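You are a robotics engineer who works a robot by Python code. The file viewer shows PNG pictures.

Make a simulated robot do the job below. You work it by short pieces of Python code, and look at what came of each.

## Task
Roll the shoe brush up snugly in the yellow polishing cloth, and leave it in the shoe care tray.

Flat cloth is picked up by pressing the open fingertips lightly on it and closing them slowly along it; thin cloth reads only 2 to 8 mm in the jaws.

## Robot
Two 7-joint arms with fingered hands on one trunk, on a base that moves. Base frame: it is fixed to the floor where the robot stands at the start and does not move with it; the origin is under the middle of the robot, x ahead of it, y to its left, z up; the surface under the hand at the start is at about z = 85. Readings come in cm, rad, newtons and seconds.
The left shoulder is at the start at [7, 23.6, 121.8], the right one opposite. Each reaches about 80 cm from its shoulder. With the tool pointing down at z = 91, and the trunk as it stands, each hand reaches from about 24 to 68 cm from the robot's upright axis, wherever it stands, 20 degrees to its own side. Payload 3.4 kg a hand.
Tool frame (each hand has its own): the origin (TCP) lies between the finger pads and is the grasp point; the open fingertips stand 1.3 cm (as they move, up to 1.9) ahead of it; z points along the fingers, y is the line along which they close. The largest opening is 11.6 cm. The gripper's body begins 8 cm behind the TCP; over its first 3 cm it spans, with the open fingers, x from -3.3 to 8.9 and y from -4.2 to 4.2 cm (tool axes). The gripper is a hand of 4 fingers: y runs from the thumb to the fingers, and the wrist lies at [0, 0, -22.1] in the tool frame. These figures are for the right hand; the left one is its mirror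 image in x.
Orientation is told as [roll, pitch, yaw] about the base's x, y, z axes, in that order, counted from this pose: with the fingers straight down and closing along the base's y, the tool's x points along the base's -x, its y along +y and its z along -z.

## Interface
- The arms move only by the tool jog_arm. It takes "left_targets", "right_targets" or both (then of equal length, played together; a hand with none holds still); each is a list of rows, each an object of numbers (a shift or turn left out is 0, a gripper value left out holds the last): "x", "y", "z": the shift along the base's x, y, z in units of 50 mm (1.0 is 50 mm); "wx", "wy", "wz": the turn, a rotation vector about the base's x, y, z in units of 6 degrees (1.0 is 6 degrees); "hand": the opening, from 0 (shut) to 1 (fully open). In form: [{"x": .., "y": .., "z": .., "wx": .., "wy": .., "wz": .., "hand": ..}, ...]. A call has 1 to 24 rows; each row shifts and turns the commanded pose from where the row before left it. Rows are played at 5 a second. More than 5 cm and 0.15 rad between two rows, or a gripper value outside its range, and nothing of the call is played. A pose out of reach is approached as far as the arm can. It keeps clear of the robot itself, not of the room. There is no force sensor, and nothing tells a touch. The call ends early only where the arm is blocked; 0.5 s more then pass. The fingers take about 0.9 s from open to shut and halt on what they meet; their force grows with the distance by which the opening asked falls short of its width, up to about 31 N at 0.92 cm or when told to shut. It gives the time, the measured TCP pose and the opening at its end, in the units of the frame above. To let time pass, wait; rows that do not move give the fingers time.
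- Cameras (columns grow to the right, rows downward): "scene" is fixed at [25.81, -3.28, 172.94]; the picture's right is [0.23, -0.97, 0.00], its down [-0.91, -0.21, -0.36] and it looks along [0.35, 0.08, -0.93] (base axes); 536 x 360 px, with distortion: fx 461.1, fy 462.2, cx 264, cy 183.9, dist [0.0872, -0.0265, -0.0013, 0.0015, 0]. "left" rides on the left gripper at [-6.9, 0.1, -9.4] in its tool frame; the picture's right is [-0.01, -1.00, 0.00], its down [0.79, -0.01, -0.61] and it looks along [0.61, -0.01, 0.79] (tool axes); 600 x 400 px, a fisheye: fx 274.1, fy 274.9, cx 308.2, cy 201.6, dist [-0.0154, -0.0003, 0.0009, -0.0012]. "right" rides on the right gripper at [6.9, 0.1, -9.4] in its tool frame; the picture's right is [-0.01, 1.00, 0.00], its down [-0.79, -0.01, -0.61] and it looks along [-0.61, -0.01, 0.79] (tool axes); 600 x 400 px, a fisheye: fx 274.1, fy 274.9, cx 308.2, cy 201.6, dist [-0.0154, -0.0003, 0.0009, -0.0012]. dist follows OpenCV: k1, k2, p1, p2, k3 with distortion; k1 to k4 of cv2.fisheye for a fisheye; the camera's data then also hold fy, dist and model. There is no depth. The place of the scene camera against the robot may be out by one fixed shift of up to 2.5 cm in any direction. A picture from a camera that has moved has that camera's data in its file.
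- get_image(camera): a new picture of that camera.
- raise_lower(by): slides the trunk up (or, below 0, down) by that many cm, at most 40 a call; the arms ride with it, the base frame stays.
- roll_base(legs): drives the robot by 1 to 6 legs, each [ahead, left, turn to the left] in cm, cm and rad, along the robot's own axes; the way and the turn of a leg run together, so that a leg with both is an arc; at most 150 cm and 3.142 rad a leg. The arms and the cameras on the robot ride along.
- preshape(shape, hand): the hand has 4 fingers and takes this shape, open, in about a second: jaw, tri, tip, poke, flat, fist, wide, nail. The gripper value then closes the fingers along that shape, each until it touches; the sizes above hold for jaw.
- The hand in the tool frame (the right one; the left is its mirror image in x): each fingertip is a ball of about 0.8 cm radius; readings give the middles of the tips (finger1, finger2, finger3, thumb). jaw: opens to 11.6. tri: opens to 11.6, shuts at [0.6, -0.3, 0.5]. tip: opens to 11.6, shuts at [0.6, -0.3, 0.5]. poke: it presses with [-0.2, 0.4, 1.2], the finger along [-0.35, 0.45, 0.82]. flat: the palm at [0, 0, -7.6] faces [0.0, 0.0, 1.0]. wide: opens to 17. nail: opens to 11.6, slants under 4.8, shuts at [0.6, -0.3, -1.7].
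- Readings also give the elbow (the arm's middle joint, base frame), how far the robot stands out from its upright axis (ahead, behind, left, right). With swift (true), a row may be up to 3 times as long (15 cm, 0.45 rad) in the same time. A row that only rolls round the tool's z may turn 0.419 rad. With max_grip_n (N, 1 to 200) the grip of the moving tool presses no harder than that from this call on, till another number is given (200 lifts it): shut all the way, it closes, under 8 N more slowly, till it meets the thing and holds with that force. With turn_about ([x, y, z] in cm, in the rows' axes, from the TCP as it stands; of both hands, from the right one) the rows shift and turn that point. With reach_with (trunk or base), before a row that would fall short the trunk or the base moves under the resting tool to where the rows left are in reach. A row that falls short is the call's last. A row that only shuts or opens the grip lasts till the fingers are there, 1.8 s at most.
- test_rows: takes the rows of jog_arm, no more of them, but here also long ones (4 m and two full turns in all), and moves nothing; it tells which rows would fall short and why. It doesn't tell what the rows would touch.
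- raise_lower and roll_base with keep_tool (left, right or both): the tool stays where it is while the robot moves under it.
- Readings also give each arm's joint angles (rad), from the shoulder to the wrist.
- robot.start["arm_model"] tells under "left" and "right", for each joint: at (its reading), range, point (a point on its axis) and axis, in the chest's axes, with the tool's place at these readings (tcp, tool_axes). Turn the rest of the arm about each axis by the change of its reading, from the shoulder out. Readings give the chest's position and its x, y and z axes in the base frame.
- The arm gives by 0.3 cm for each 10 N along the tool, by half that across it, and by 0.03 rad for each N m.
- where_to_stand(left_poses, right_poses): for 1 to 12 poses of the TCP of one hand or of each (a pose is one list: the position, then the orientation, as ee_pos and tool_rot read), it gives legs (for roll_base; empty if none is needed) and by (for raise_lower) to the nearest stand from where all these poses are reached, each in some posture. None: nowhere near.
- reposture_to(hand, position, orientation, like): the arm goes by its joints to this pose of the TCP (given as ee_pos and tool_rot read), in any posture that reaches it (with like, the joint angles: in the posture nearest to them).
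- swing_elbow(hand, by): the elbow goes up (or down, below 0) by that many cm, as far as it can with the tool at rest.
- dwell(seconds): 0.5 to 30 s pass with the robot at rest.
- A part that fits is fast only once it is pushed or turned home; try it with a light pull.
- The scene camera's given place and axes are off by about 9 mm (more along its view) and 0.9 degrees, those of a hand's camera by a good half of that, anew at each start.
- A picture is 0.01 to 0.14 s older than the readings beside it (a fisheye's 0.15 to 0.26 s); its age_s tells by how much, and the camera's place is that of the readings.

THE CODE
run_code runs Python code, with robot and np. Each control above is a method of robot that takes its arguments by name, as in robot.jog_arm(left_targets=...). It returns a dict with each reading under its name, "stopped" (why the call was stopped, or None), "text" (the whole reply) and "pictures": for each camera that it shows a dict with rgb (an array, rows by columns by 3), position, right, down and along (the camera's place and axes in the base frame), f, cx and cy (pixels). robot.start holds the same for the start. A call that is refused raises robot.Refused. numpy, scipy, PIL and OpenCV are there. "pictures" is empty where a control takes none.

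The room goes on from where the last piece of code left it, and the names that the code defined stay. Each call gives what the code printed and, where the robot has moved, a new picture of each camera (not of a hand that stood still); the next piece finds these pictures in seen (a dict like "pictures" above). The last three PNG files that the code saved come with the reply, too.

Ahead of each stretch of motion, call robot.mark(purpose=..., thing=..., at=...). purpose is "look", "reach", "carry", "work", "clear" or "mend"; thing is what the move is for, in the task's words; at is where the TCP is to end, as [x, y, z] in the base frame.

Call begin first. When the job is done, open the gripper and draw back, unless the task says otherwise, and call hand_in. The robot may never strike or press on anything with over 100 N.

Request:
begin()

```text
The code runs in /workdir/runs/start0.
t: 0.0
left_ee_pos: [48.68, 18.44, 108.4]
left_tool_rot: [-0.001, -0.001, 0.0]
left_finger_gap: 11.58
left_shape: jaw
left_fingertips: [[-1.94, 6.61, 0.49], [1.93, 6.61, 0.5], [1.99, -6.61, 0.47], [-1.95, -6.58, 0.48]]
left_joint angles: [1.552, 0.756, -1.276, 1.703, -1.55, 1.85, -0.625]
left_elbow: [28.69, 40.55, 122.12]
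right_ee_pos: [52.83, -21.21, 114.46]
right_tool_rot: [0.001, 0.002, 0.001]
right_finger_gap: 11.59
right_shape: jaw
right_fingertips: [[1.83, 6.64, 0.47], [-1.88, 6.55, 0.52], [-1.96, -6.61, 0.47], [1.93, -6.59, 0.58]]
right_joint angles: [1.817, 0.686, -1.466, 1.4, -1.422, 1.857, 2.316]
right_elbow: [29.29, -38.86, 127.83]
trunk travel left (down, up): [-72.5, 21.5]
robot x, y, heading: [0.11, -0.06, -0.001]
stands out: [58.1, 26.3, 47.6, 45.5]
chest position: [0.45, 0.02, 121.86]
chest axes: [[1.0, 0.0, -0.0032], [0.0, 1.0, 0.0], [0.0032, 0.0, 1.0]]
at 0 s; pictures: scene, right, left
```

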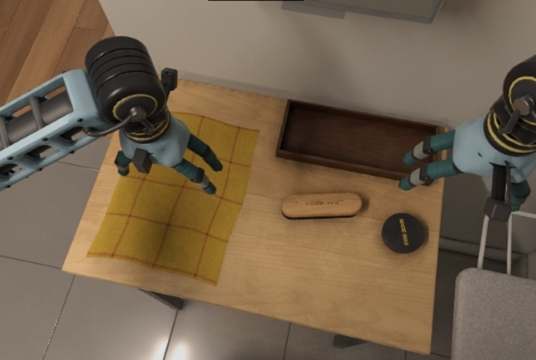

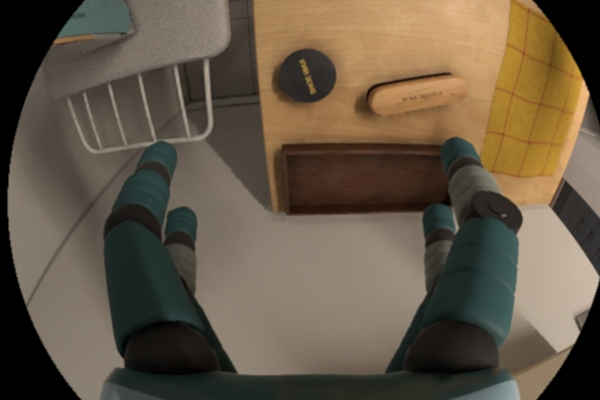

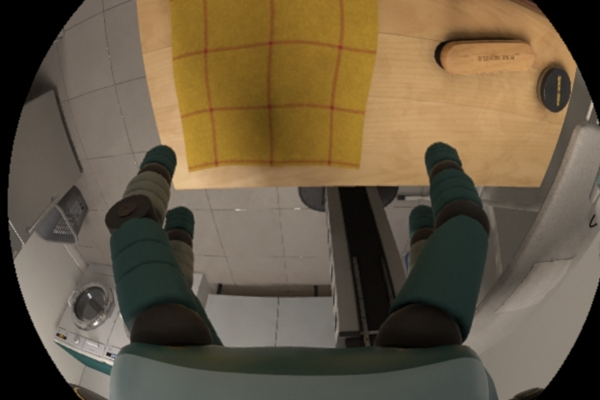

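```python
import numpy as np, cv2
from PIL import Image
S=robot.start
print(S.keys())
for k,v in S['pictures'].items():
    print(k,{a:b for a,b in v.items() if a!='rgb'})
    Image.fromarray(v['rgb']).resize((v['rgb'].shape[1]*3,v['rgb'].shape[0]*3),Image.LANCZOS).save(f'{k}0.png')
print(S['arm_model'])
```

```text
dict_keys(['stopped', 'text', 't', 'left_ee_pos', 'left_tool_rot', 'left_finger_gap', 'left_shape', 'left_fingertips', 'left_joint angles', 'left_elbow', 'right_ee_pos', 'right_tool_rot', 'right_finger_gap', 'right_shape', 'right_fingertips', 'right_joint angles', 'right_elbow', 'trunk travel left (down, up)', 'robot x, y, heading', 'stands out', 'chest position', 'chest axes', 'pictures', 'arm_model'])
scene {'position': array([ 25.81,  -3.28, 172.94]), 'right': array([ 0.2297, -0.9733,  0.    ]), 'down': array([-0.9089, -0.2145, -0.3576]), 'along': array([ 0.3481,  0.0821, -0.9339]), 'f': 461.1, 'cx': 264.0, 'cy': 183.9, 'fy': 462.2, 'dist': array([ 0.0872, -0.0265, -0.0013,  0.0015,  0.    ]), 'model': 'radial', 'age_s': 0.085}
right {'position': array([ 45.91, -21.22, 123.9 ]), 'right': array([9.5e-03, 1.0e+00, 8.0e-04]), 'down': array([ 0.7959, -0.008 ,  0.6054]), 'along': array([ 0.6054, -0.0051, -0.796 ]), 'f': 274.1, 'cx': 308.2, 'cy': 201.6, 'fy': 274.9, 'dist': array([-0.0154, -0.0003,  0.0009, -0.0012]), 'model': 'fisheye', 'age_s': 0.2}
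left {'position': array([ 55.57,  18.35, 117.9 ]), 'right': array([ 9.2e-03, -1.0e+00, -7.0e-04]), 'down': array([-0.7952, -0.0078,  0.6064]), 'along': array([-0.6064, -0.005 , -0.7952]), 'f': 274.1, 'cx': 308.2, 'cy': 201.6, 'fy': 274.9, 'dist': array([-0.0154, -0.0003,  0.0009, -0.0012]), 'model': 'fisheye', 'age_s': 0.169}
{'left': {'at': [1.55177, 0.75625, -1.27601, 1.70274, -1.54968, 1.85022, -0.62413], 'range': [[-1.15192, 2.96706], [-0.40143, 2.56563], [-2.56563, 2.56563], [0.03491, 2.51327], [-2.86234, 2.86234], [-2.00713, 2.00713], [-3.00197, 3.00197]], 'point': [[6.61, 16.92, 0.03], [6.61, 23.61, 0.03], [12.58, 29.24, -0.06], [28.4, 40.38, 0.52], [36.15, 34.49, 3.3], [47.7, 18.39, 9.06], [47.73, 18.39, 3.57]], 'axis': [[0.0, -1.0, 0.0], [0.0158, 0.0, 0.9999], [-0.7273, -0.6862, 0.0115], [0.1842, -0.2113, -0.9599], [-0.5597, 0.7803, -0.2792], [0.8117, 0.5841, 0.0052], [-0.0063, -0.0002, 1.0]], 'slides': [False, False, False, False, False, False, False], 'tcp': [47.84, 18.4, -13.08], 'tool_axes': [[-1.0, 0.0003, -0.0063], [0.0003, 1.0, 0.0002], [0.0063, 0.0002, -1.0]]}, 'right': {'at': [1.81741, 0.68661, -1.46643, 1.39993, -1.42297, 1.85633, 2.31535], 'range': [[-1.15192, 2.96706], [-0.40143, 2.56563], [-2.56563, 2.56563], [0.03491, 2.51327], [-2.86234, 2.86234], [-2.00713, 2.00713], [-3.00197, 3.00197]], 'point': [[6.61, -16.92, 0.03], [6.61, -23.61, 0.03], [12.76, -28.81, 1.6], [28.78, -38.74, 6.0], [37.45, -34.59, 9.19], [51.98, -21.17, 15.08], [52.01, -21.17, 9.58]], 'axis': [[0.0, -1.0, 0.0], [0.2473, 0.0, -0.9689], [0.7494, -0.6339, 0.1913], [-0.31, -0.0806, 0.9473], [0.7039, 0.6503, 0.2856], [-0.6778, 0.7353, -0.0037], [0.0055, 0.0, -1.0]], 'slides': [False, False, False, False, False, False, False], 'tcp': [52.1, -21.17, -7.06], 'tool_axes': [[-1.0, -0.0002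, -0.0055], [-0.0002, 1.0, 0.0], [0.0055, 0.0, -1.0]]}}
at 0 s; pictures: scene0.png, right0.png, left0.png
```

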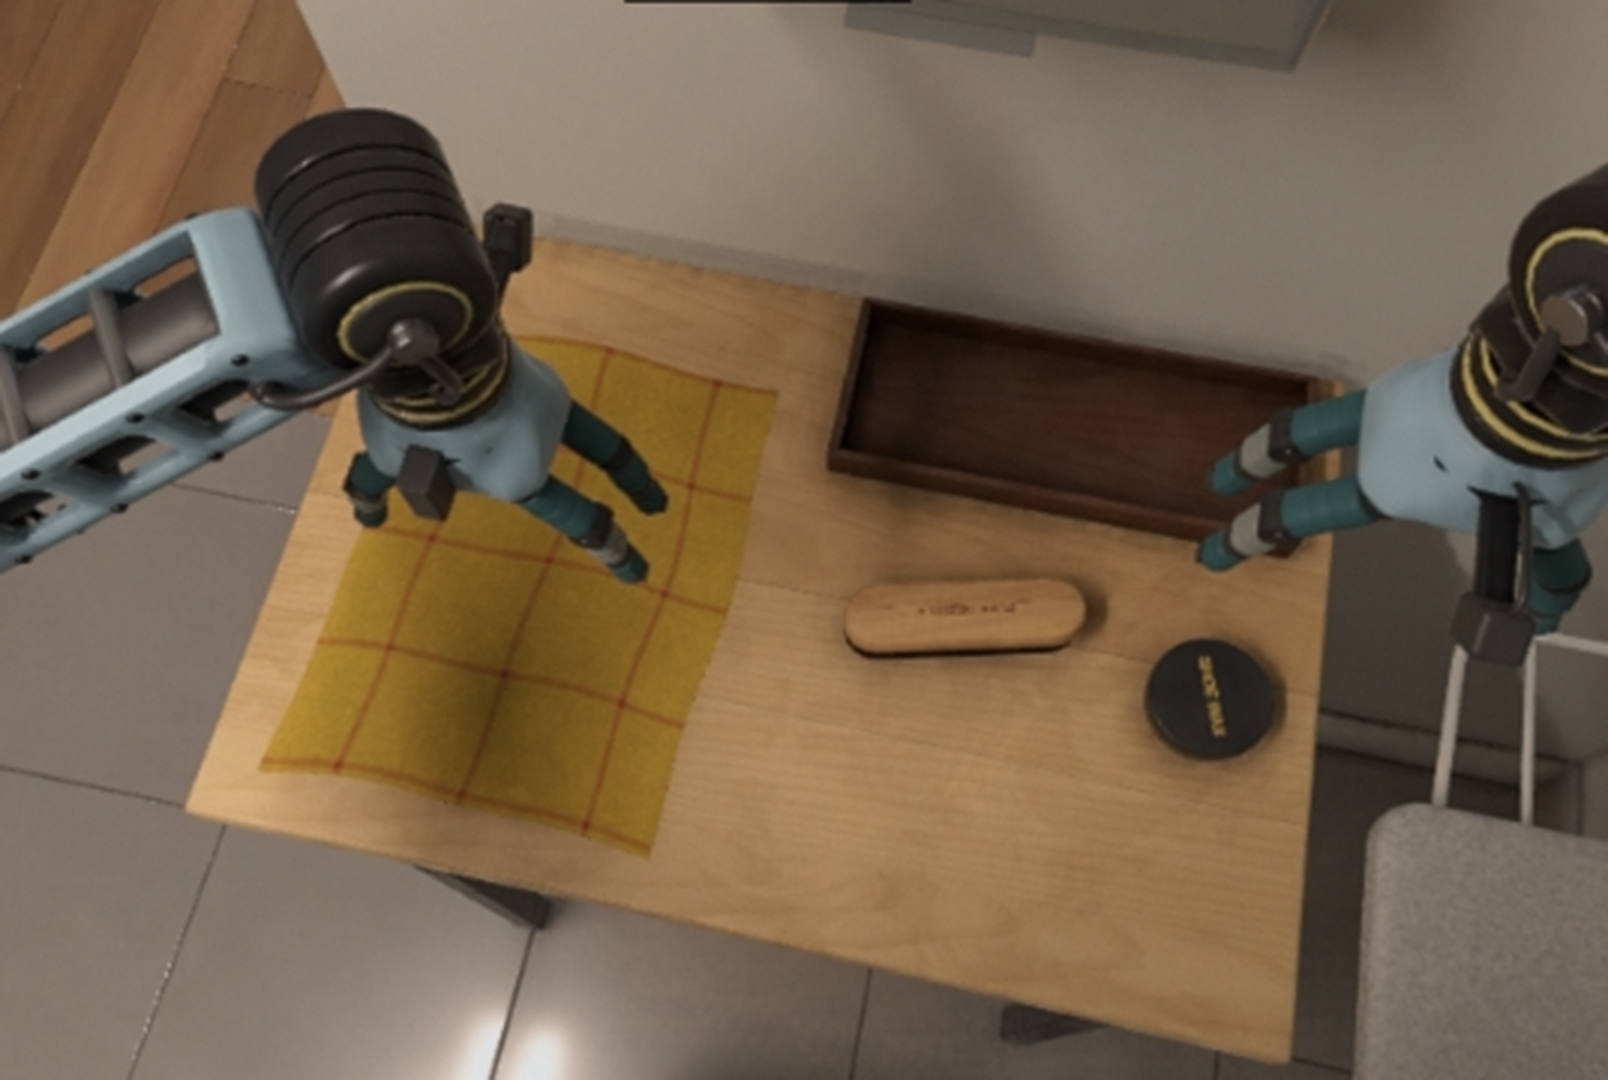

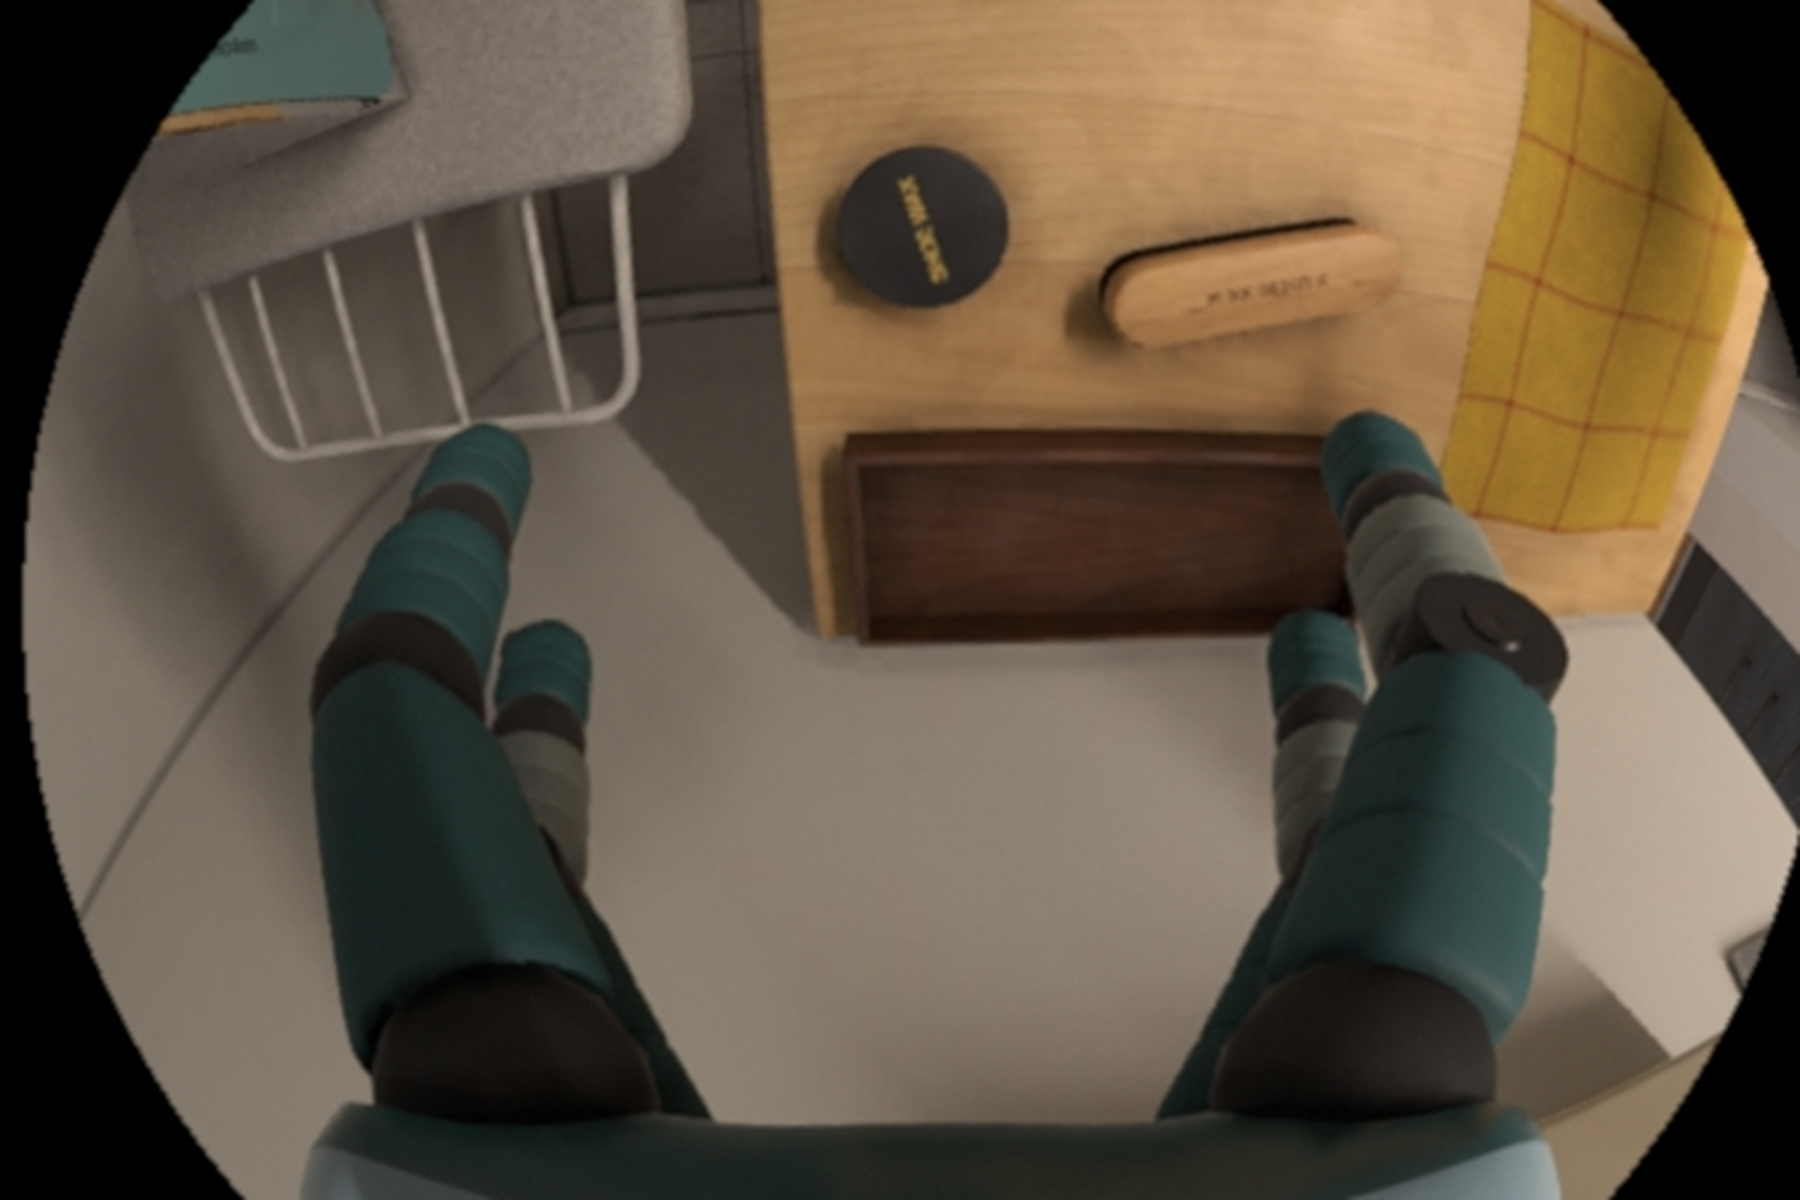

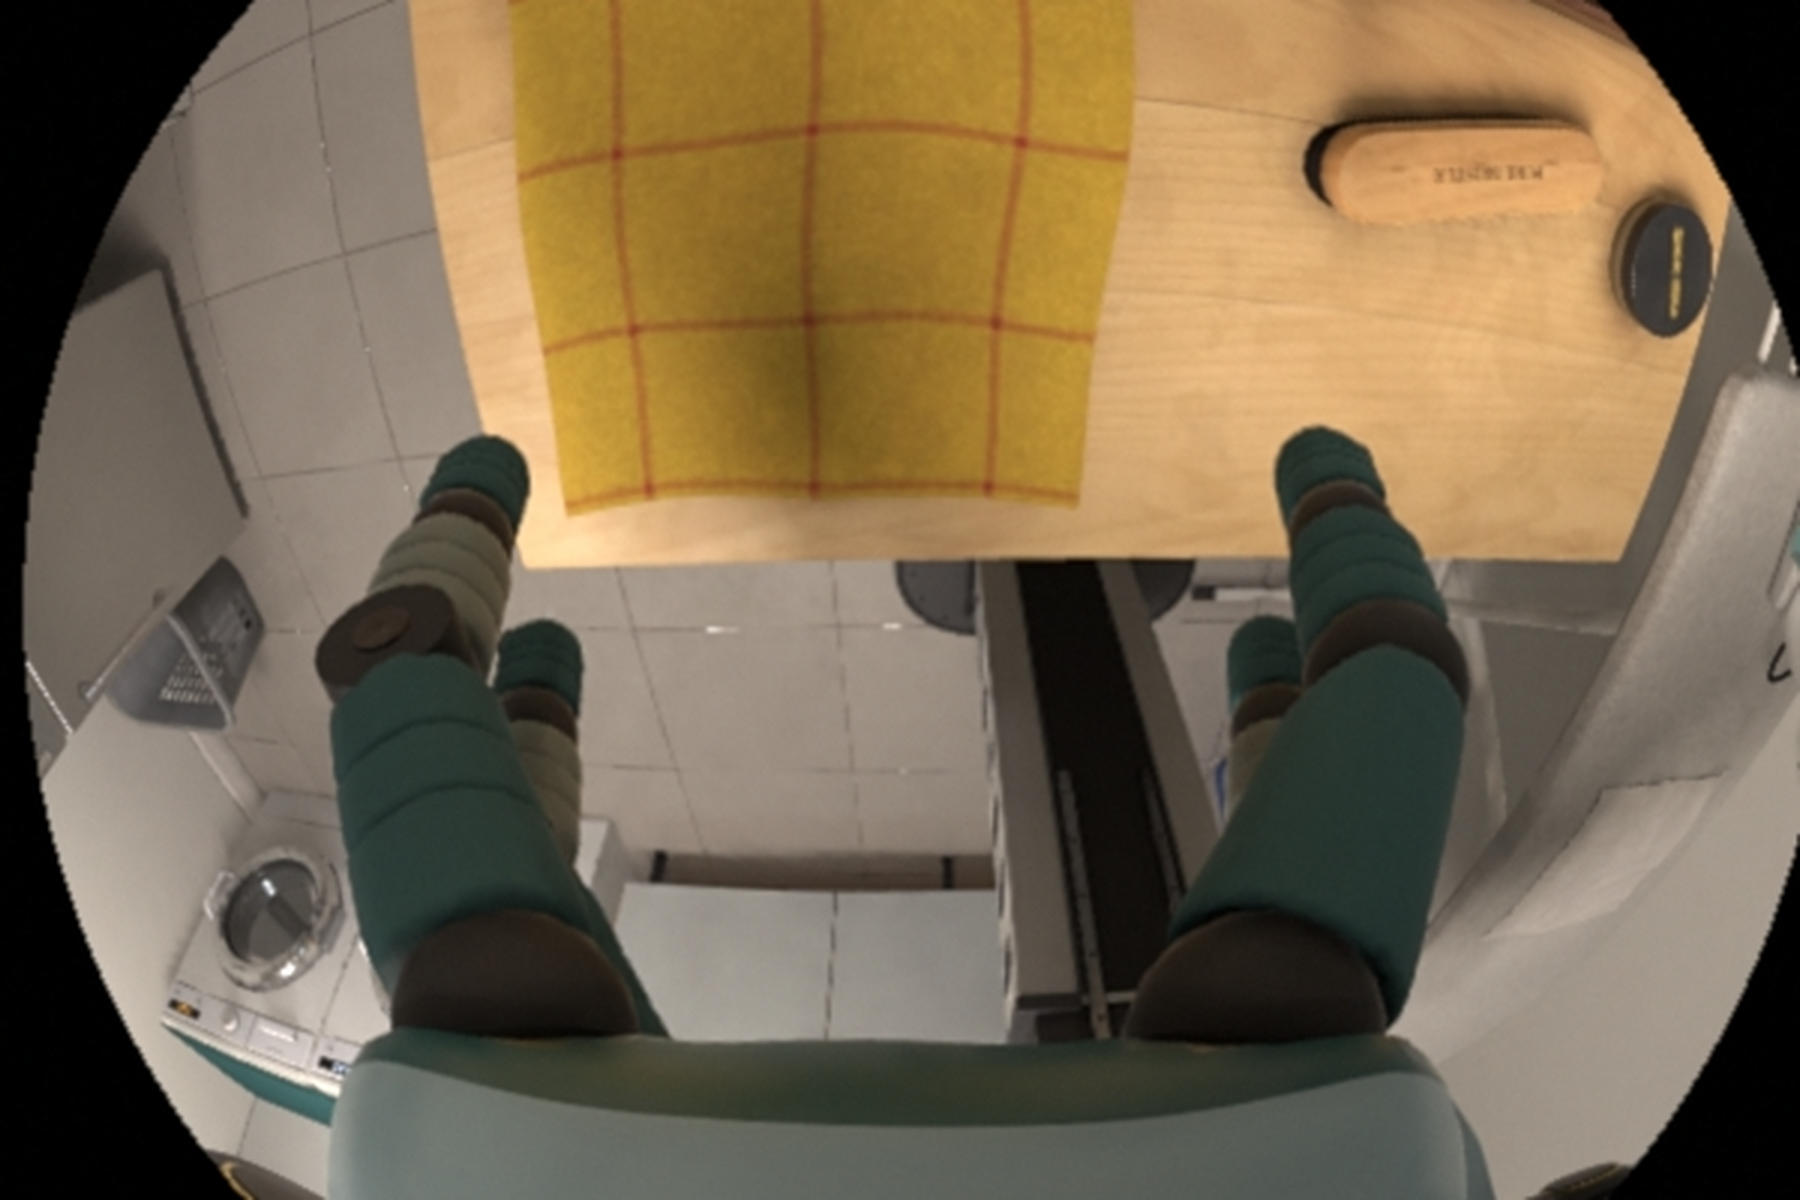

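```python
def ray(c,u,v):
    K=np.array([[c['f'],0,c['cx']],[0,c.get('fy',c['f']),c['cy']],[0,0,1.]])
    p=np.array([[[u,v]]],float)
    if c['model']=='fisheye':
        x=(u-c['cx'])/c['f']; y=(v-c['cy'])/c['fy']
        td=np.hypot(x,y); k=c['dist']; t=td
        for i in range(30):
            t=td/(1+k[0]*t**2+k[1]*t**4+k[2]*t**6+k[3]*t**8)
        d=np.array([x/max(td,1e-9)*np.sin(t),y/max(td,1e-9)*np.sin(t),np.cos(t)])
    else:
        q=cv2.undistortPoints(p,K,np.array(c['dist']))[0,0]
        d=np.array([q[0],q[1],1.])
    w=d[0]*np.array(c['right'])+d[1]*np.array(c['down'])+d[2]*np.array(c['along'])
    return np.array(c['position'],float),w/np.linalg.norm(w)
def onz(c,u,v,z):
    o,d=ray(c,u,v); return o+d*(z-o[2])/d[2]
def proj(c,P):
    P=np.atleast_2d(np.array(P,float))-np.array(c['position'])
    X=np.stack([P@np.array(c['right']),P@np.array(c['down']),P@np.array(c['along'])],1)
    k=c['dist']
    if c['model']=='fisheye':
        r=np.hypot(X[:,0],X[:,1]); t=np.arctan2(r,X[:,2])
        td=t*(1+k[0]*t**2+k[1]*t**4+k[2]*t**6+k[3]*t**8)
        x=X[:,0]/np.maximum(r,1e-9)*td; y=X[:,1]/np.maximum(r,1e-9)*td
    else:
        a=X[:,0]/X[:,2]; b=X[:,1]/X[:,2]; r2=a*a+b*b
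        f=1+k[0]*r2+k[1]*r2**2+k[4]*r2**3
        x=a*f+2*k[2]*a*b+k[3]*(r2+2*a*a); y=b*f+k[2]*(r2+2*b*b)+2*k[3]*a*b
    return np.stack([x*c['f']+c['cx'],y*c['fy']+c['cy']],1)
def tri(obs):
    A=np.zeros((3,3));b=np.zeros(3);R=[]
    for c,u,v in obs:
        o,d=ray(c,u,v);M=np.eye(3)-np.outer(d,d);A+=M;b+=M@o;R.append((o,M))
    p=np.linalg.solve(A,b)
    return p,[round(float(np.linalg.norm(M@(p-o))),2) for o,M in R]
np.set_printoptions(precision=2,suppress=True,linewidth=150)
P0=S['pictures'];sc,rc,lc=P0['scene'],P0['right'],P0['left']
def f3(u,v): return ((u+.5)/3-.5,(v+.5)/3-.5)
pts={
'cloth near right':dict(s=(650,857),l=(1078,507),r=(1533,0)),
'cloth near left':dict(s=(260,768),l=(567,516)),
'cloth far right':dict(s=(778,392)),
'grid r3,near':dict(s=(586,826),l=(989,488),r=(1587,34)),
'grid r3,2':dict(s=(622,704),l=(997,323),r=(1572,160)),
'grid r3,3':dict(s=(665,594),l=(1021,142),r=(1540,283)),
'grid r3,4':dict(s=(693,485),r=(1513,401)),
'grid r3,far':dict(s=(717,383),r=(1479,514)),
'grid c,2':dict(s=(507,673),l=(809,320),r=(1652,196)),
'grid c,3':dict(s=(549,561),l=(813,130),r=(1622,316)),
'grid l,2':dict(s=(390,648),l=(633,329)),
'table near left':dict(s=(187,808),l=(526,568)),
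'table near right':dict(s=(1289,1061),l=(1620,560)),
'table far right':dict(s=(1343,380),r=(818,637)),
'tin':dict(s=(1211,698),l=(1677,272),r=(923,229)),
'brush text':dict(s=(968,609),l=(1488,174),r=(1267,289)),
'tray near right top':dict(s=(1293,540),r=(846,450)),
'tray far right top':dict(s=(1317,378),r=(861,644)),
}
C={'s':sc,'l':lc,'r':rc}
for n,d in pts.items():
    obs=[(C[k],*f3(*uv)) for k,uv in d.items()]
    print(n, tri(obs) if len(obs)>1 else '', {k:onz(C[k],*f3(*uv),85) for k,uv in d.items()})
    if 'l' in d and 'r' in d: print('    LR',tri([o for o in obs if o[0] is not sc]))
```

```text
cloth near right (array([36.46,  9.94, 85.05]), [1.47, 1.12, 0.47]) {'s': array([36.73,  8.49, 85.  ]), 'l': array([36.35, 11.06, 85.  ]), 'r': array([36.26, 10.57, 85.  ])}
    LR (array([36.12, 10.96, 84.55]), [0.03, 0.03])
cloth near left (array([36.61, 34.53, 86.03]), [0.85, 0.85]) {'s': array([36.57, 34.06, 85.  ]), 'l': array([35.91, 36.04, 85.  ])}
cloth far right  {'s': array([70.23,  8.3 , 85.  ])}
grid r3,near (array([37.31, 14.24, 85.22]), [1.37, 1.08, 0.53]) {'s': array([37.67, 12.93, 85.  ]), 'l': array([37.27, 15.31, 85.  ]), 'r': array([36.81, 14.95, 85.  ])}
    LR (array([36.84, 15.29, 84.53]), [0.15, 0.15])
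grid r3,2 (array([45.23, 14.22, 85.21]), [1.45, 1.12, 0.58]) {'s': array([45.76, 12.89, 85.  ]), 'l': array([45.17, 15.33, 85.  ]), 'r': array([44.74, 14.85, 85.  ])}
    LR (array([44.85, 15.31, 84.43]), [0.14, 0.14])
grid r3,3 (array([53.02, 13.54, 85.17]), [1.56, 1.17, 0.57]) {'s': array([53.72, 12.15, 85.  ]), 'l': array([52.84, 14.69, 85.  ]), 'r': array([52.59, 14.09, 85.  ])}
    LR (array([52.74, 14.63, 84.39]), [0.05, 0.05])
grid r3,4 (array([59.83, 11.7 , 88.19]), [0.68, 0.68]) {'s': array([61.87, 12.35, 85.  ]), 'r': array([60.28, 14.34, 85.  ])}
grid r3,far (array([67.66, 12.2 , 87.8 ]), [0.77, 0.77]) {'s': array([69.92, 12.69, 85.  ]), 'r': array([68.39, 14.53, 85.  ])}
grid c,2 (array([45.48, 21.86, 85.64]), [1.29, 1.15, 0.53]) {'s': array([46.05, 20.8 , 85.  ]), 'l': array([45.28, 23.11, 85.  ]), 'r': array([44.93, 22.7 , 85.  ])}
    LR (array([45.01, 23.22, 84.48]), [0.1, 0.1])
grid c,3 (array([53.49, 21.43, 85.71]), [1.29, 1.14, 0.39]) {'s': array([54.2 , 20.41, 85.  ]), 'l': array([53.29, 22.67, 85.  ]), 'r': array([53.25, 22.27, 85.  ])}
    LR (array([53.29, 22.71, 84.62]), [0.03, 0.03])
grid l,2 (array([45.76, 29.34, 86.27]), [0.97, 0.97]) {'s': array([45.94, 28.77, 85.  ]), 'l': array([45.28, 30.86, 85.  ])}
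table near left (array([33.33, 38.01, 85.68]), [0.77, 0.77]) {'s': array([33.21, 37.5 , 85.  ]), 'l': array([32.79, 39.33, 85.  ])}
table near right (array([ 33.63, -31.31,  82.37]), [1.06, 1.06]) {'s': array([ 34.25, -31.14,  85.  ]), 'l': array([ 34.64, -26.76,  85.  ])}
table far right (array([ 79.5 , -29.28,  84.33]), [1.27, 1.27]) {'s': array([ 80.08, -30.2 ,  85.  ]), 'r': array([ 77.84, -28.12,  85.  ])}
tin (array([ 53.82, -22.44,  85.77]), [1.75, 0.69, 1.17]) {'s': array([ 55.  , -24.25,  85.  ]), 'l': array([ 53.56, -22.37,  85.  ]), 'r': array([ 53.47, -21.38,  85.  ])}
    LR (array([ 53.47, -21.41,  85.73]), [0.14, 0.14])
brush text (array([55.4 , -6.1 , 87.64]), [1.88, 1.11, 0.95]) {'s': array([57.36, -7.87, 85.  ]), 'l': array([54.96, -6.81, 85.  ]), 'r': array([55.63, -4.04, 85.  ])}
    LR (array([55.03, -5.06, 87.3 ]), [0.03, 0.03])
tray near right top (array([ 60.12, -24.35,  97.57]), [1.07, 1.07]) {'s': array([ 67.21, -28.18,  85.  ]), 'r': array([ 65.17, -25.57,  85.  ])}
tray far right top (array([ 75.73, -25.95,  89.8 ]), [1.37, 1.37]) {'s': array([ 79.84, -28.45,  85.  ]), 'r': array([ 78.41, -25.49,  85.  ])}
at 0 s; pictures: none, as the robot has not moved
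```

```python
from scipy.optimize import least_squares
from scipy.spatial.transform import Rotation as Rot
def adj(c,p):
    c2=dict(c); R=Rot.from_rotvec(p[3:6]).as_matrix()
    c2['position']=np.array(c['position'])+p[:3]
    for k in('right','down','along'): c2[k]=R@np.array(c[k])
    return c2
ZT=84.5
W=[];U=[]
for n,d in pts.items():
    if 's' not in d: continue
    if 'l' in d and 'r' in d:
        p,_=tri([(C[k],*f3(*d[k])) for k in 'lr'])
    elif 'tray' in n or n=='table near right' or len(d)==1: continue
    else:
        k='l' if 'l' in d else 'r'; p=onz(C[k],*f3(*d[k]),ZT)
    W.append(p);U.append(f3(*d['s']))
W=np.array(W);U=np.array(U)
def res(p): return np.r_[(proj(adj(sc,p),W)-U).ravel(),p[:3]/2.0,p[3:]/0.012]
r=least_squares(res,np.zeros(6));SADJ=r.x;print(SADJ[:3],np.degrees(SADJ[3:]),res(SADJ)[:-6].reshape(-1,2))
def scn(c): return adj(c,SADJ)
def topdown(c,z,x0=28,x1=84,y0=-34,y1=44,s=14,grid=True):
    xs=x1-np.arange(int((x1-x0)*s))/s; ys=y1-np.arange(int((y1-y0)*s))/s
    X,Y=np.meshgrid(xs,ys,indexing='ij')
    uv=proj(c,np.stack([X.ravel(),Y.ravel(),np.full(X.size,z)],1)).reshape(*X.shape,2).astype(np.float32)
    im=cv2.remap(c['rgb'],uv[...,0],uv[...,1],cv2.INTER_CUBIC)
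    im=np.ascontiguousarray(im)
    if grid:
        for x in range(int(np.ceil(x0/5))*5,int(x1)+1,5):
            i=int((x1-x)*s); ov=im.copy(); cv2.line(ov,(0,i),(im.shape[1],i),(0,255,255),1); im=cv2.addWeighted(ov,.35,im,.65,0); cv2.putText(im,str(x),(2,i-2),0,.45,(0,255,255),1)
        for y in range(int(np.ceil(y0/5))*5,int(y1)+1,5):
            j=int((y1-y)*s); ov=im.copy(); cv2.line(ov,(j,0),(j,im.shape[0]),(0,255,255),1); im=cv2.addWeighted(ov,.35,im,.65,0); cv2.putText(im,str(y),(j+2,12),0,.45,(0,255,255),1)
    return im
Image.fromarray(topdown(scn(sc),ZT)).save('a.png')
Image.fromarray(topdown(rc,ZT)).save('b.png')
Image.fromarray(topdown(lc,ZT)).save('c.png')
```

```text
[-0.73  2.94 -1.  ] [-0.19  0.15 -0.44] [[ 0.63 -1.82]
 [-0.15  1.03]
 [ 0.62 -0.47]
 [ 0.02 -0.32]
 [-0.55 -0.34]
 [-1.2   1.07]
 [-0.51  0.11]
 [-0.6   0.42]
 [-0.13 -0.68]
 [ 0.03 -0.31]
 [ 0.6   0.42]
 [ 1.93  1.66]
 [ 0.21 -0.85]
 [-1.14  0.33]]
at 0 s; pictures: a.png, b.png, c.png
```

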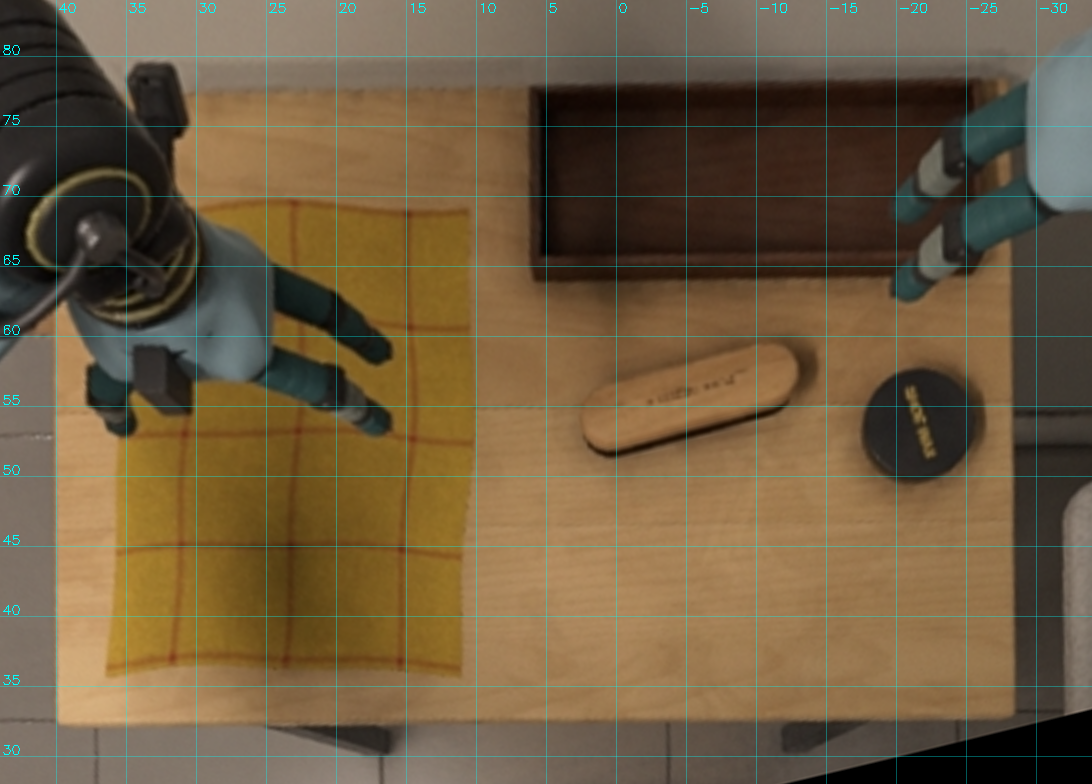

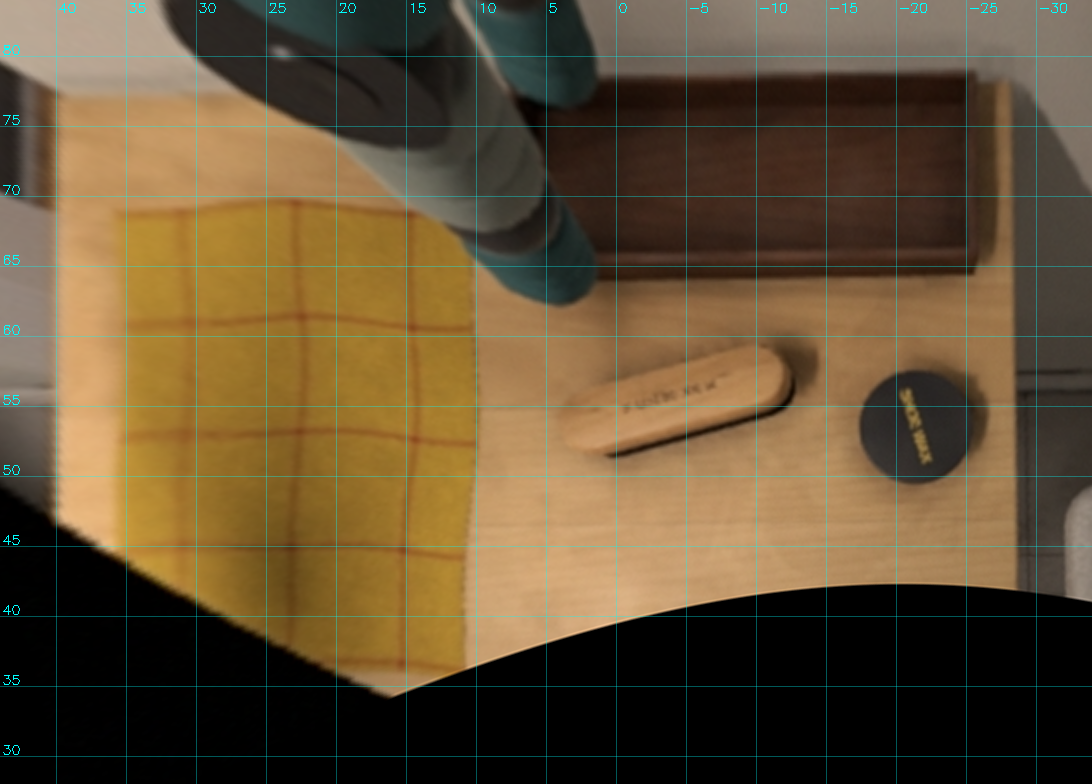

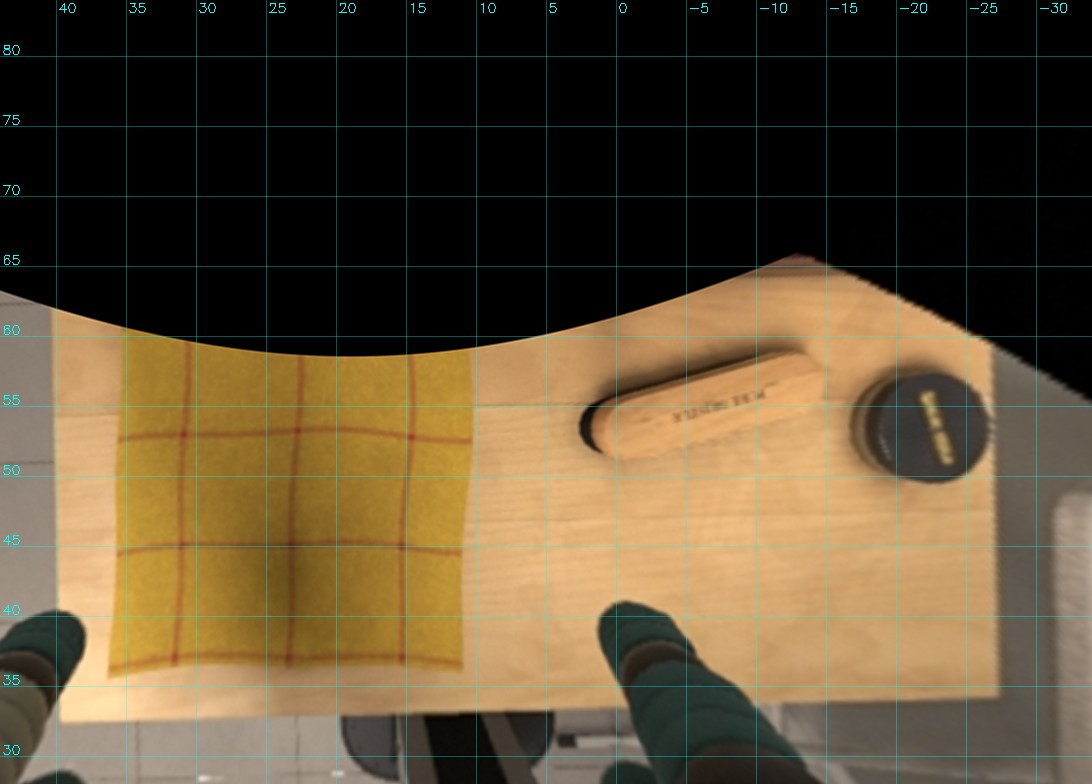

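```python
ims=[topdown(c,87.3,x0=47,x1=63,y0=-16,y1=6,s=28) for c in (scn(sc),rc,lc)]
ims2=[topdown(c,84.5,x0=47,x1=63,y0=-16,y1=6,s=28) for c in (scn(sc),rc,lc)]
Image.fromarray(np.vstack([np.hstack(ims),np.hstack(ims2)])).save('a.png')
print('legs',onz(scn(sc),*f3(540,920),0),onz(scn(sc),*f3(1010,1035),0))
h=np.pi/2
L=[[67.5,30,86,0,0,h],[38,30,86,0,0,h],[50,30,100,0,0,h],[64,30,88,0,0,h]]
Rr=[[55.3,-5,86,0,0,h+.26],[57,23.2,86,0,0,h],[67.5,16.5,86,0,0,h],[38,16.5,86,0,0,h],[50,16.5,100,0,0,h]]
r=robot.where_to_stand(left_poses=L,right_poses=Rr);print(r['text'])
r=robot.where_to_stand(left_poses=L,right_poses=Rr+[[71,-10,87,0,0,h],[71,-10,95,0,0,h]]);print(r['text'])
```

```text
legs [36.11 32.85  0.  ] [ 35.98 -24.17   0.  ]
legs: [[22.5, 7.5, 0.0], [0.0, 0.0, 0.262]]
by: 10.0
legs: [[22.5, 7.5, 0.0], [0.0, 0.0, 0.262]]
by: 10.0
at 0 s; pictures: scene, a.png
```

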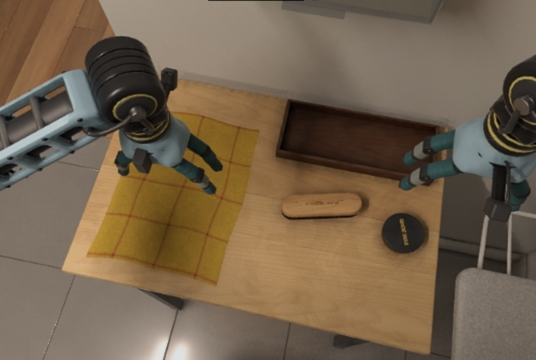

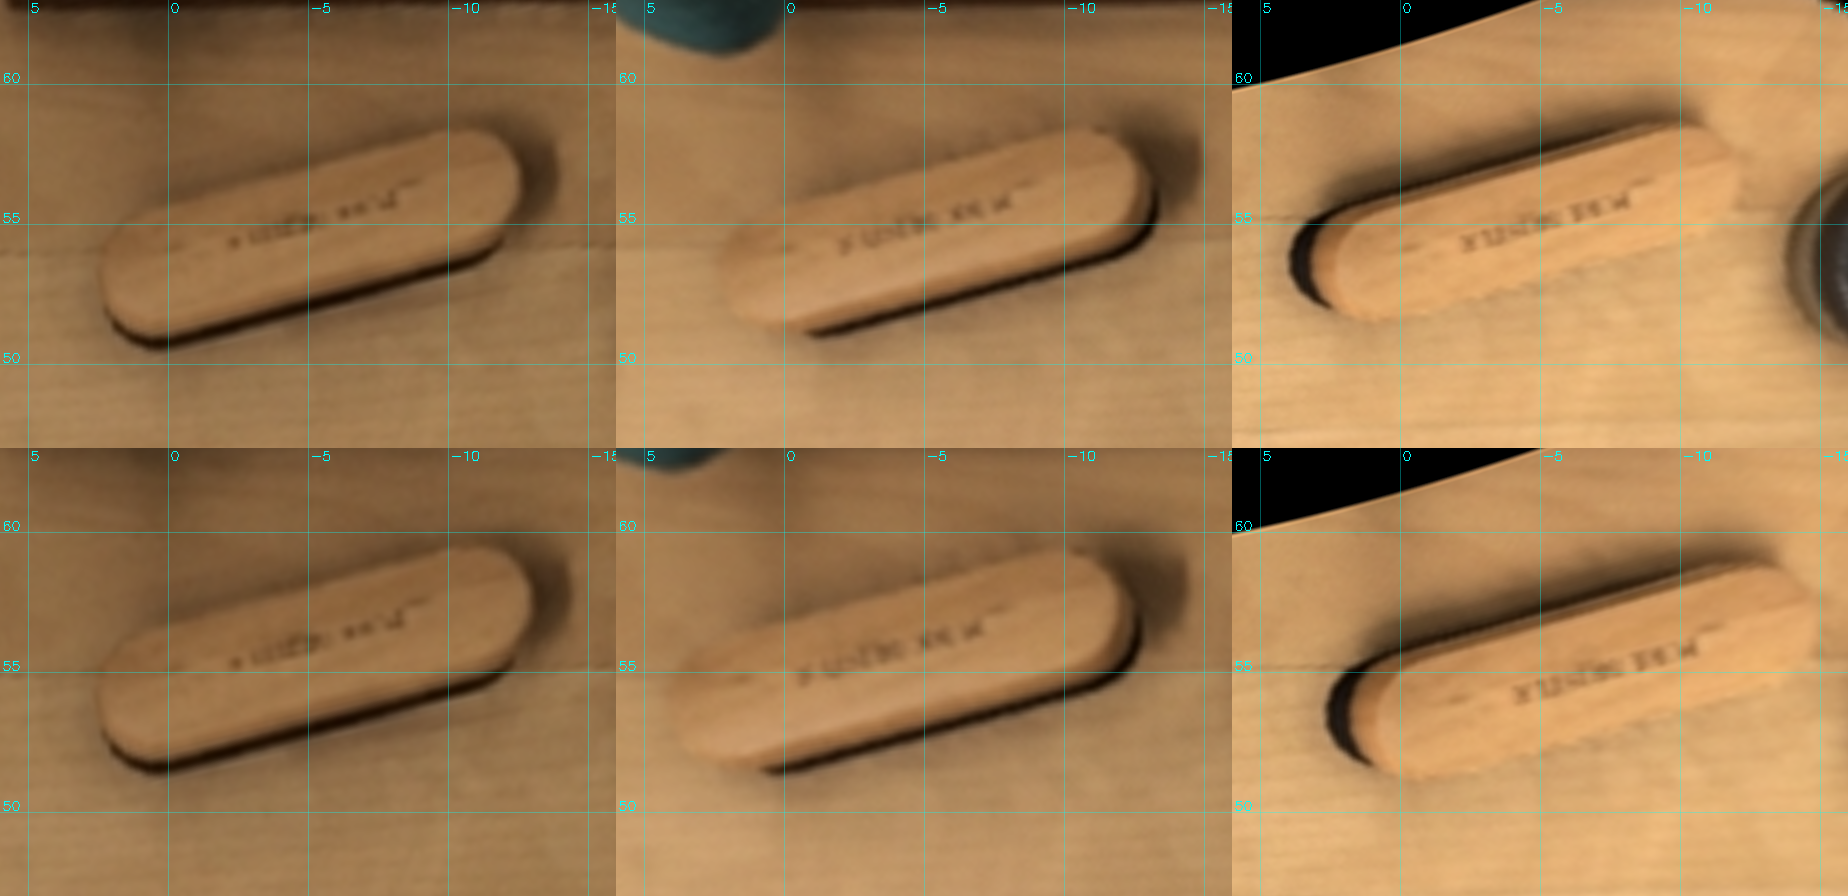

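```python
AM=S['arm_model']
R0=np.array([[-1,0,0],[0,1,0],[0,0,-1.]])
def rpy2R(rpy): return Rot.from_euler('xyz',rpy).as_matrix()@R0
def R2rpy(R): return Rot.from_matrix(R@R0.T).as_euler('xyz')
def fk(hand,q,allp=False):
    m=AM[hand]; R=np.eye(3); t=np.zeros(3); P=[]
    for i in range(7):
        a=np.array(m['axis'][i]);a=a/np.linalg.norm(a);p=np.array(m['point'][i])
        P.append(R@p+t)
        Ri=Rot.from_rotvec(a*(q[i]-m['at'][i])).as_matrix()
        t=R@(p-Ri@p)+t; R=R@Ri
    tcp=R@np.array(m['tcp'])+t; Rt=R@np.array(m['tool_axes']).T
    return (tcp,Rt,P) if allp else (tcp,Rt)
def ik(hand,pos,Rt,base=(0,0,0),dz=0,q0=None):
    m=AM[hand]; Rb=Rot.from_euler('z',base[2]).as_matrix()
    c=np.array([base[0]+.45,base[1],121.5+dz])
    pc=Rb.T@(np.array(pos)-c); Rc=Rb.T@Rt
    lo=np.array(m['range'])[:,0]+.03;hi=np.array(m['range'])[:,1]-.03
    if q0 is None:
        q0=np.array(m['at']);q0[6]=0.85
    def f(q):
        p,R=fk(hand,q);return np.r_[p-pc,20*Rot.from_matrix(R@Rc.T).as_rotvec(),0.02*(q-q0)]
    r=least_squares(f,np.clip(q0,lo+1e-3,hi-1e-3),bounds=(lo,hi),max_nfev=60)
    return r.x,np.linalg.norm(r.fun[:6])
m=AM['left'];pp=np.array(m['point']);print(np.linalg.norm(pp[3]-pp[1]),np.linalg.norm(pp[5]-pp[3]))
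for base in [(5,15,0),(10,15,0),(10,20,0),(8,12,0.2)]:
  for dz in (0,-8):
    print(base,dz,'L',[round(ik('left',p[:3],rpy2R(p[3:]),base,dz)[1],1) for p in L],'R',[round(ik('right',p[:3],rpy2R(p[3:]),base,dz)[1],1) for p in Rr+[[71,-10,87,0,0,h],[71,-10,95,0,0,h]]])
```

```text
27.50049272285862 30.479201105015864
(5, 15, 0) 0 L [np.float64(0.0), np.float64(0.0), np.float64(0.0), np.float64(0.0)] R [np.float64(0.0), np.float64(0.0), np.float64(3.0), np.float64(0.0), np.float64(0.0), np.float64(1.5), np.float64(0.8)]
(5, 15, 0) -8 L [np.float64(0.0), np.float64(0.0), np.float64(0.0), np.float64(0.0)] R [np.float64(0.0), np.float64(0.0), np.float64(2.1), np.float64(0.0), np.float64(0.0), np.float64(0.8), np.float64(0.7)]
(10, 15, 0) 0 L [np.float64(0.0), np.float64(0.0), np.float64(0.0), np.float64(0.0)] R [np.float64(0.0), np.float64(0.0), np.float64(0.0), np.float64(0.0), np.float64(0.0), np.float64(0.0), np.float64(0.0)]
(10, 15, 0) -8 L [np.float64(0.0), np.float64(0.6), np.float64(0.0), np.float64(0.0)] R [np.float64(0.0), np.float64(0.0), np.float64(0.0), np.float64(0.0), np.float64(0.0), np.float64(0.0), np.float64(0.0)]
(10, 20, 0) 0 L [np.float64(0.0), np.float64(0.0), np.float64(0.0), np.float64(0.0)] R [np.float64(0.0), np.float64(0.0), np.float64(0.0), np.float64(0.0), np.float64(0.0), np.float64(0.0), np.float64(0.0)]
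(10, 20, 0) -8 L [np.float64(0.0), np.float64(0.0), np.float64(0.0), np.float64(0.0)] R [np.float64(0.0), np.float64(0.0), np.float64(0.0), np.float64(0.0), np.float64(0.0), np.float64(0.0), np.float64(0.0)]
(8, 12, 0.2) 0 L [np.float64(0.8), np.float64(0.0), np.float64(0.0), np.float64(0.0)] R [np.float64(0.0), np.float64(0.0), np.float64(0.0), np.float64(0.0), np.float64(0.0), np.float64(0.0), np.float64(0.0)]
(8, 12, 0.2) -8 L [np.float64(0.0), np.float64(0.0), np.float64(0.0), np.float64(0.0)] R [np.float64(0.0), np.float64(0.0), np.float64(0.0), np.float64(0.0), np.float64(0.0), np.float64(0.0), np.float64(0.0)]
at 0 s; pictures: none, as the robot has not moved
```

```python
for uv in [(897,565),(915,610),(970,633),(1193,565),(1180,600),(1155,622)]:
    print('base',[onz(lc,*f3(*uv),z) for z in (5,20)])
def onx(c,u,v,x):
    o,d=ray(c,u,v); return o+d*(x-o[0])/d[0]
for uv in [(846,26),(1030,56),(1035,35),(1293,70),(1330,0),(850,0)]:
    print('wall thing',uv,[onx(scn(sc),*f3(*uv),x) for x in (79,74,69)])
for uv in [(1540,1125),(1670,1057),(1725,1030),(1560,930),(1725,960)]:
    print('rc',uv,[onx(rc,*f3(*uv),x) for x in (79,74,69)])
im=sc['rgb'][0:120,240:500].astype(float);im=np.clip(im*1.5,0,255).astype(np.uint8)
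Image.fromarray(im).resize((1560,720),Image.LANCZOS).save('a.png')
```

```text
base [array([-22.05,  22.48,   5.  ]), array([-11.74,  21.93,  20.  ])]
base [array([-31.46,  19.47,   5.  ]), array([-19.89,  19.32,  20.  ])]
base [array([-36.5 ,   9.71,   5.  ]), array([-24.27,  10.86,  20.  ])]
base [array([-21.24, -28.45,   5.  ]), array([-11.04, -22.23,  20.  ])]
base [array([-28.79, -27.54,   5.  ]), array([-17.58, -21.44,  20.  ])]
base [array([-33.78, -23.75,   5.  ]), array([-21.91, -18.15,  20.  ])]
wall thing (846, 26) [array([ 79.  ,   8.79, 109.81]), array([ 74.  ,   7.95, 115.57]), array([ 69.  ,   7.1 , 121.33])]
wall thing (1030, 56) [array([ 79.  ,  -1.45, 110.06]), array([ 74.  ,  -1.34, 115.8 ]), array([ 69.  ,  -1.24, 121.53])]
wall thing (1035, 35) [array([ 79.  ,  -1.44, 111.65]), array([ 74.  ,  -1.34, 117.24]), array([ 69.  ,  -1.24, 122.83])]
wall thing (1293, 70) [array([ 79.  , -14.81, 112.27]), array([ 74.  , -13.47, 117.8 ]), array([ 69.  , -12.13, 123.33])]
wall thing (1330, 0) [array([ 79.  , -14.87, 117.17]), array([ 74.  , -13.52, 122.25]), array([ 69.  , -12.17, 127.32])]
wall thing (850, 0) [array([ 79.  ,   8.65, 111.78]), array([ 74.  ,   7.82, 117.35]), array([ 69.  ,   6.99, 122.93])]
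rc (1540, 1125) [array([ 79.  ,   6.12, 119.25]), array([ 74.  ,   1.99, 119.95]), array([ 69.  ,  -2.14, 120.65])]
rc (1670, 1057) [array([ 79.  ,  16.51, 118.87]), array([ 74.  ,  10.81, 119.63]), array([ 69.  ,   5.11, 120.39])]
rc (1725, 1030) [array([ 79.  ,  22.07, 119.07]), array([ 74.  ,  15.53, 119.8 ]), array([ 69.  ,   8.99, 120.53])]
rc (1560, 930) [array([ 79.  ,  12.22, 109.24]), array([ 74.  ,   7.16, 111.45]), array([ 69.  ,   2.11, 113.67])]
rc (1725, 960) [array([ 79.  ,  24.98, 114.94]), array([ 74. ,  18. , 116.3]), array([ 69.  ,  11.02, 117.65])]
at 0 s; pictures: a.png
```

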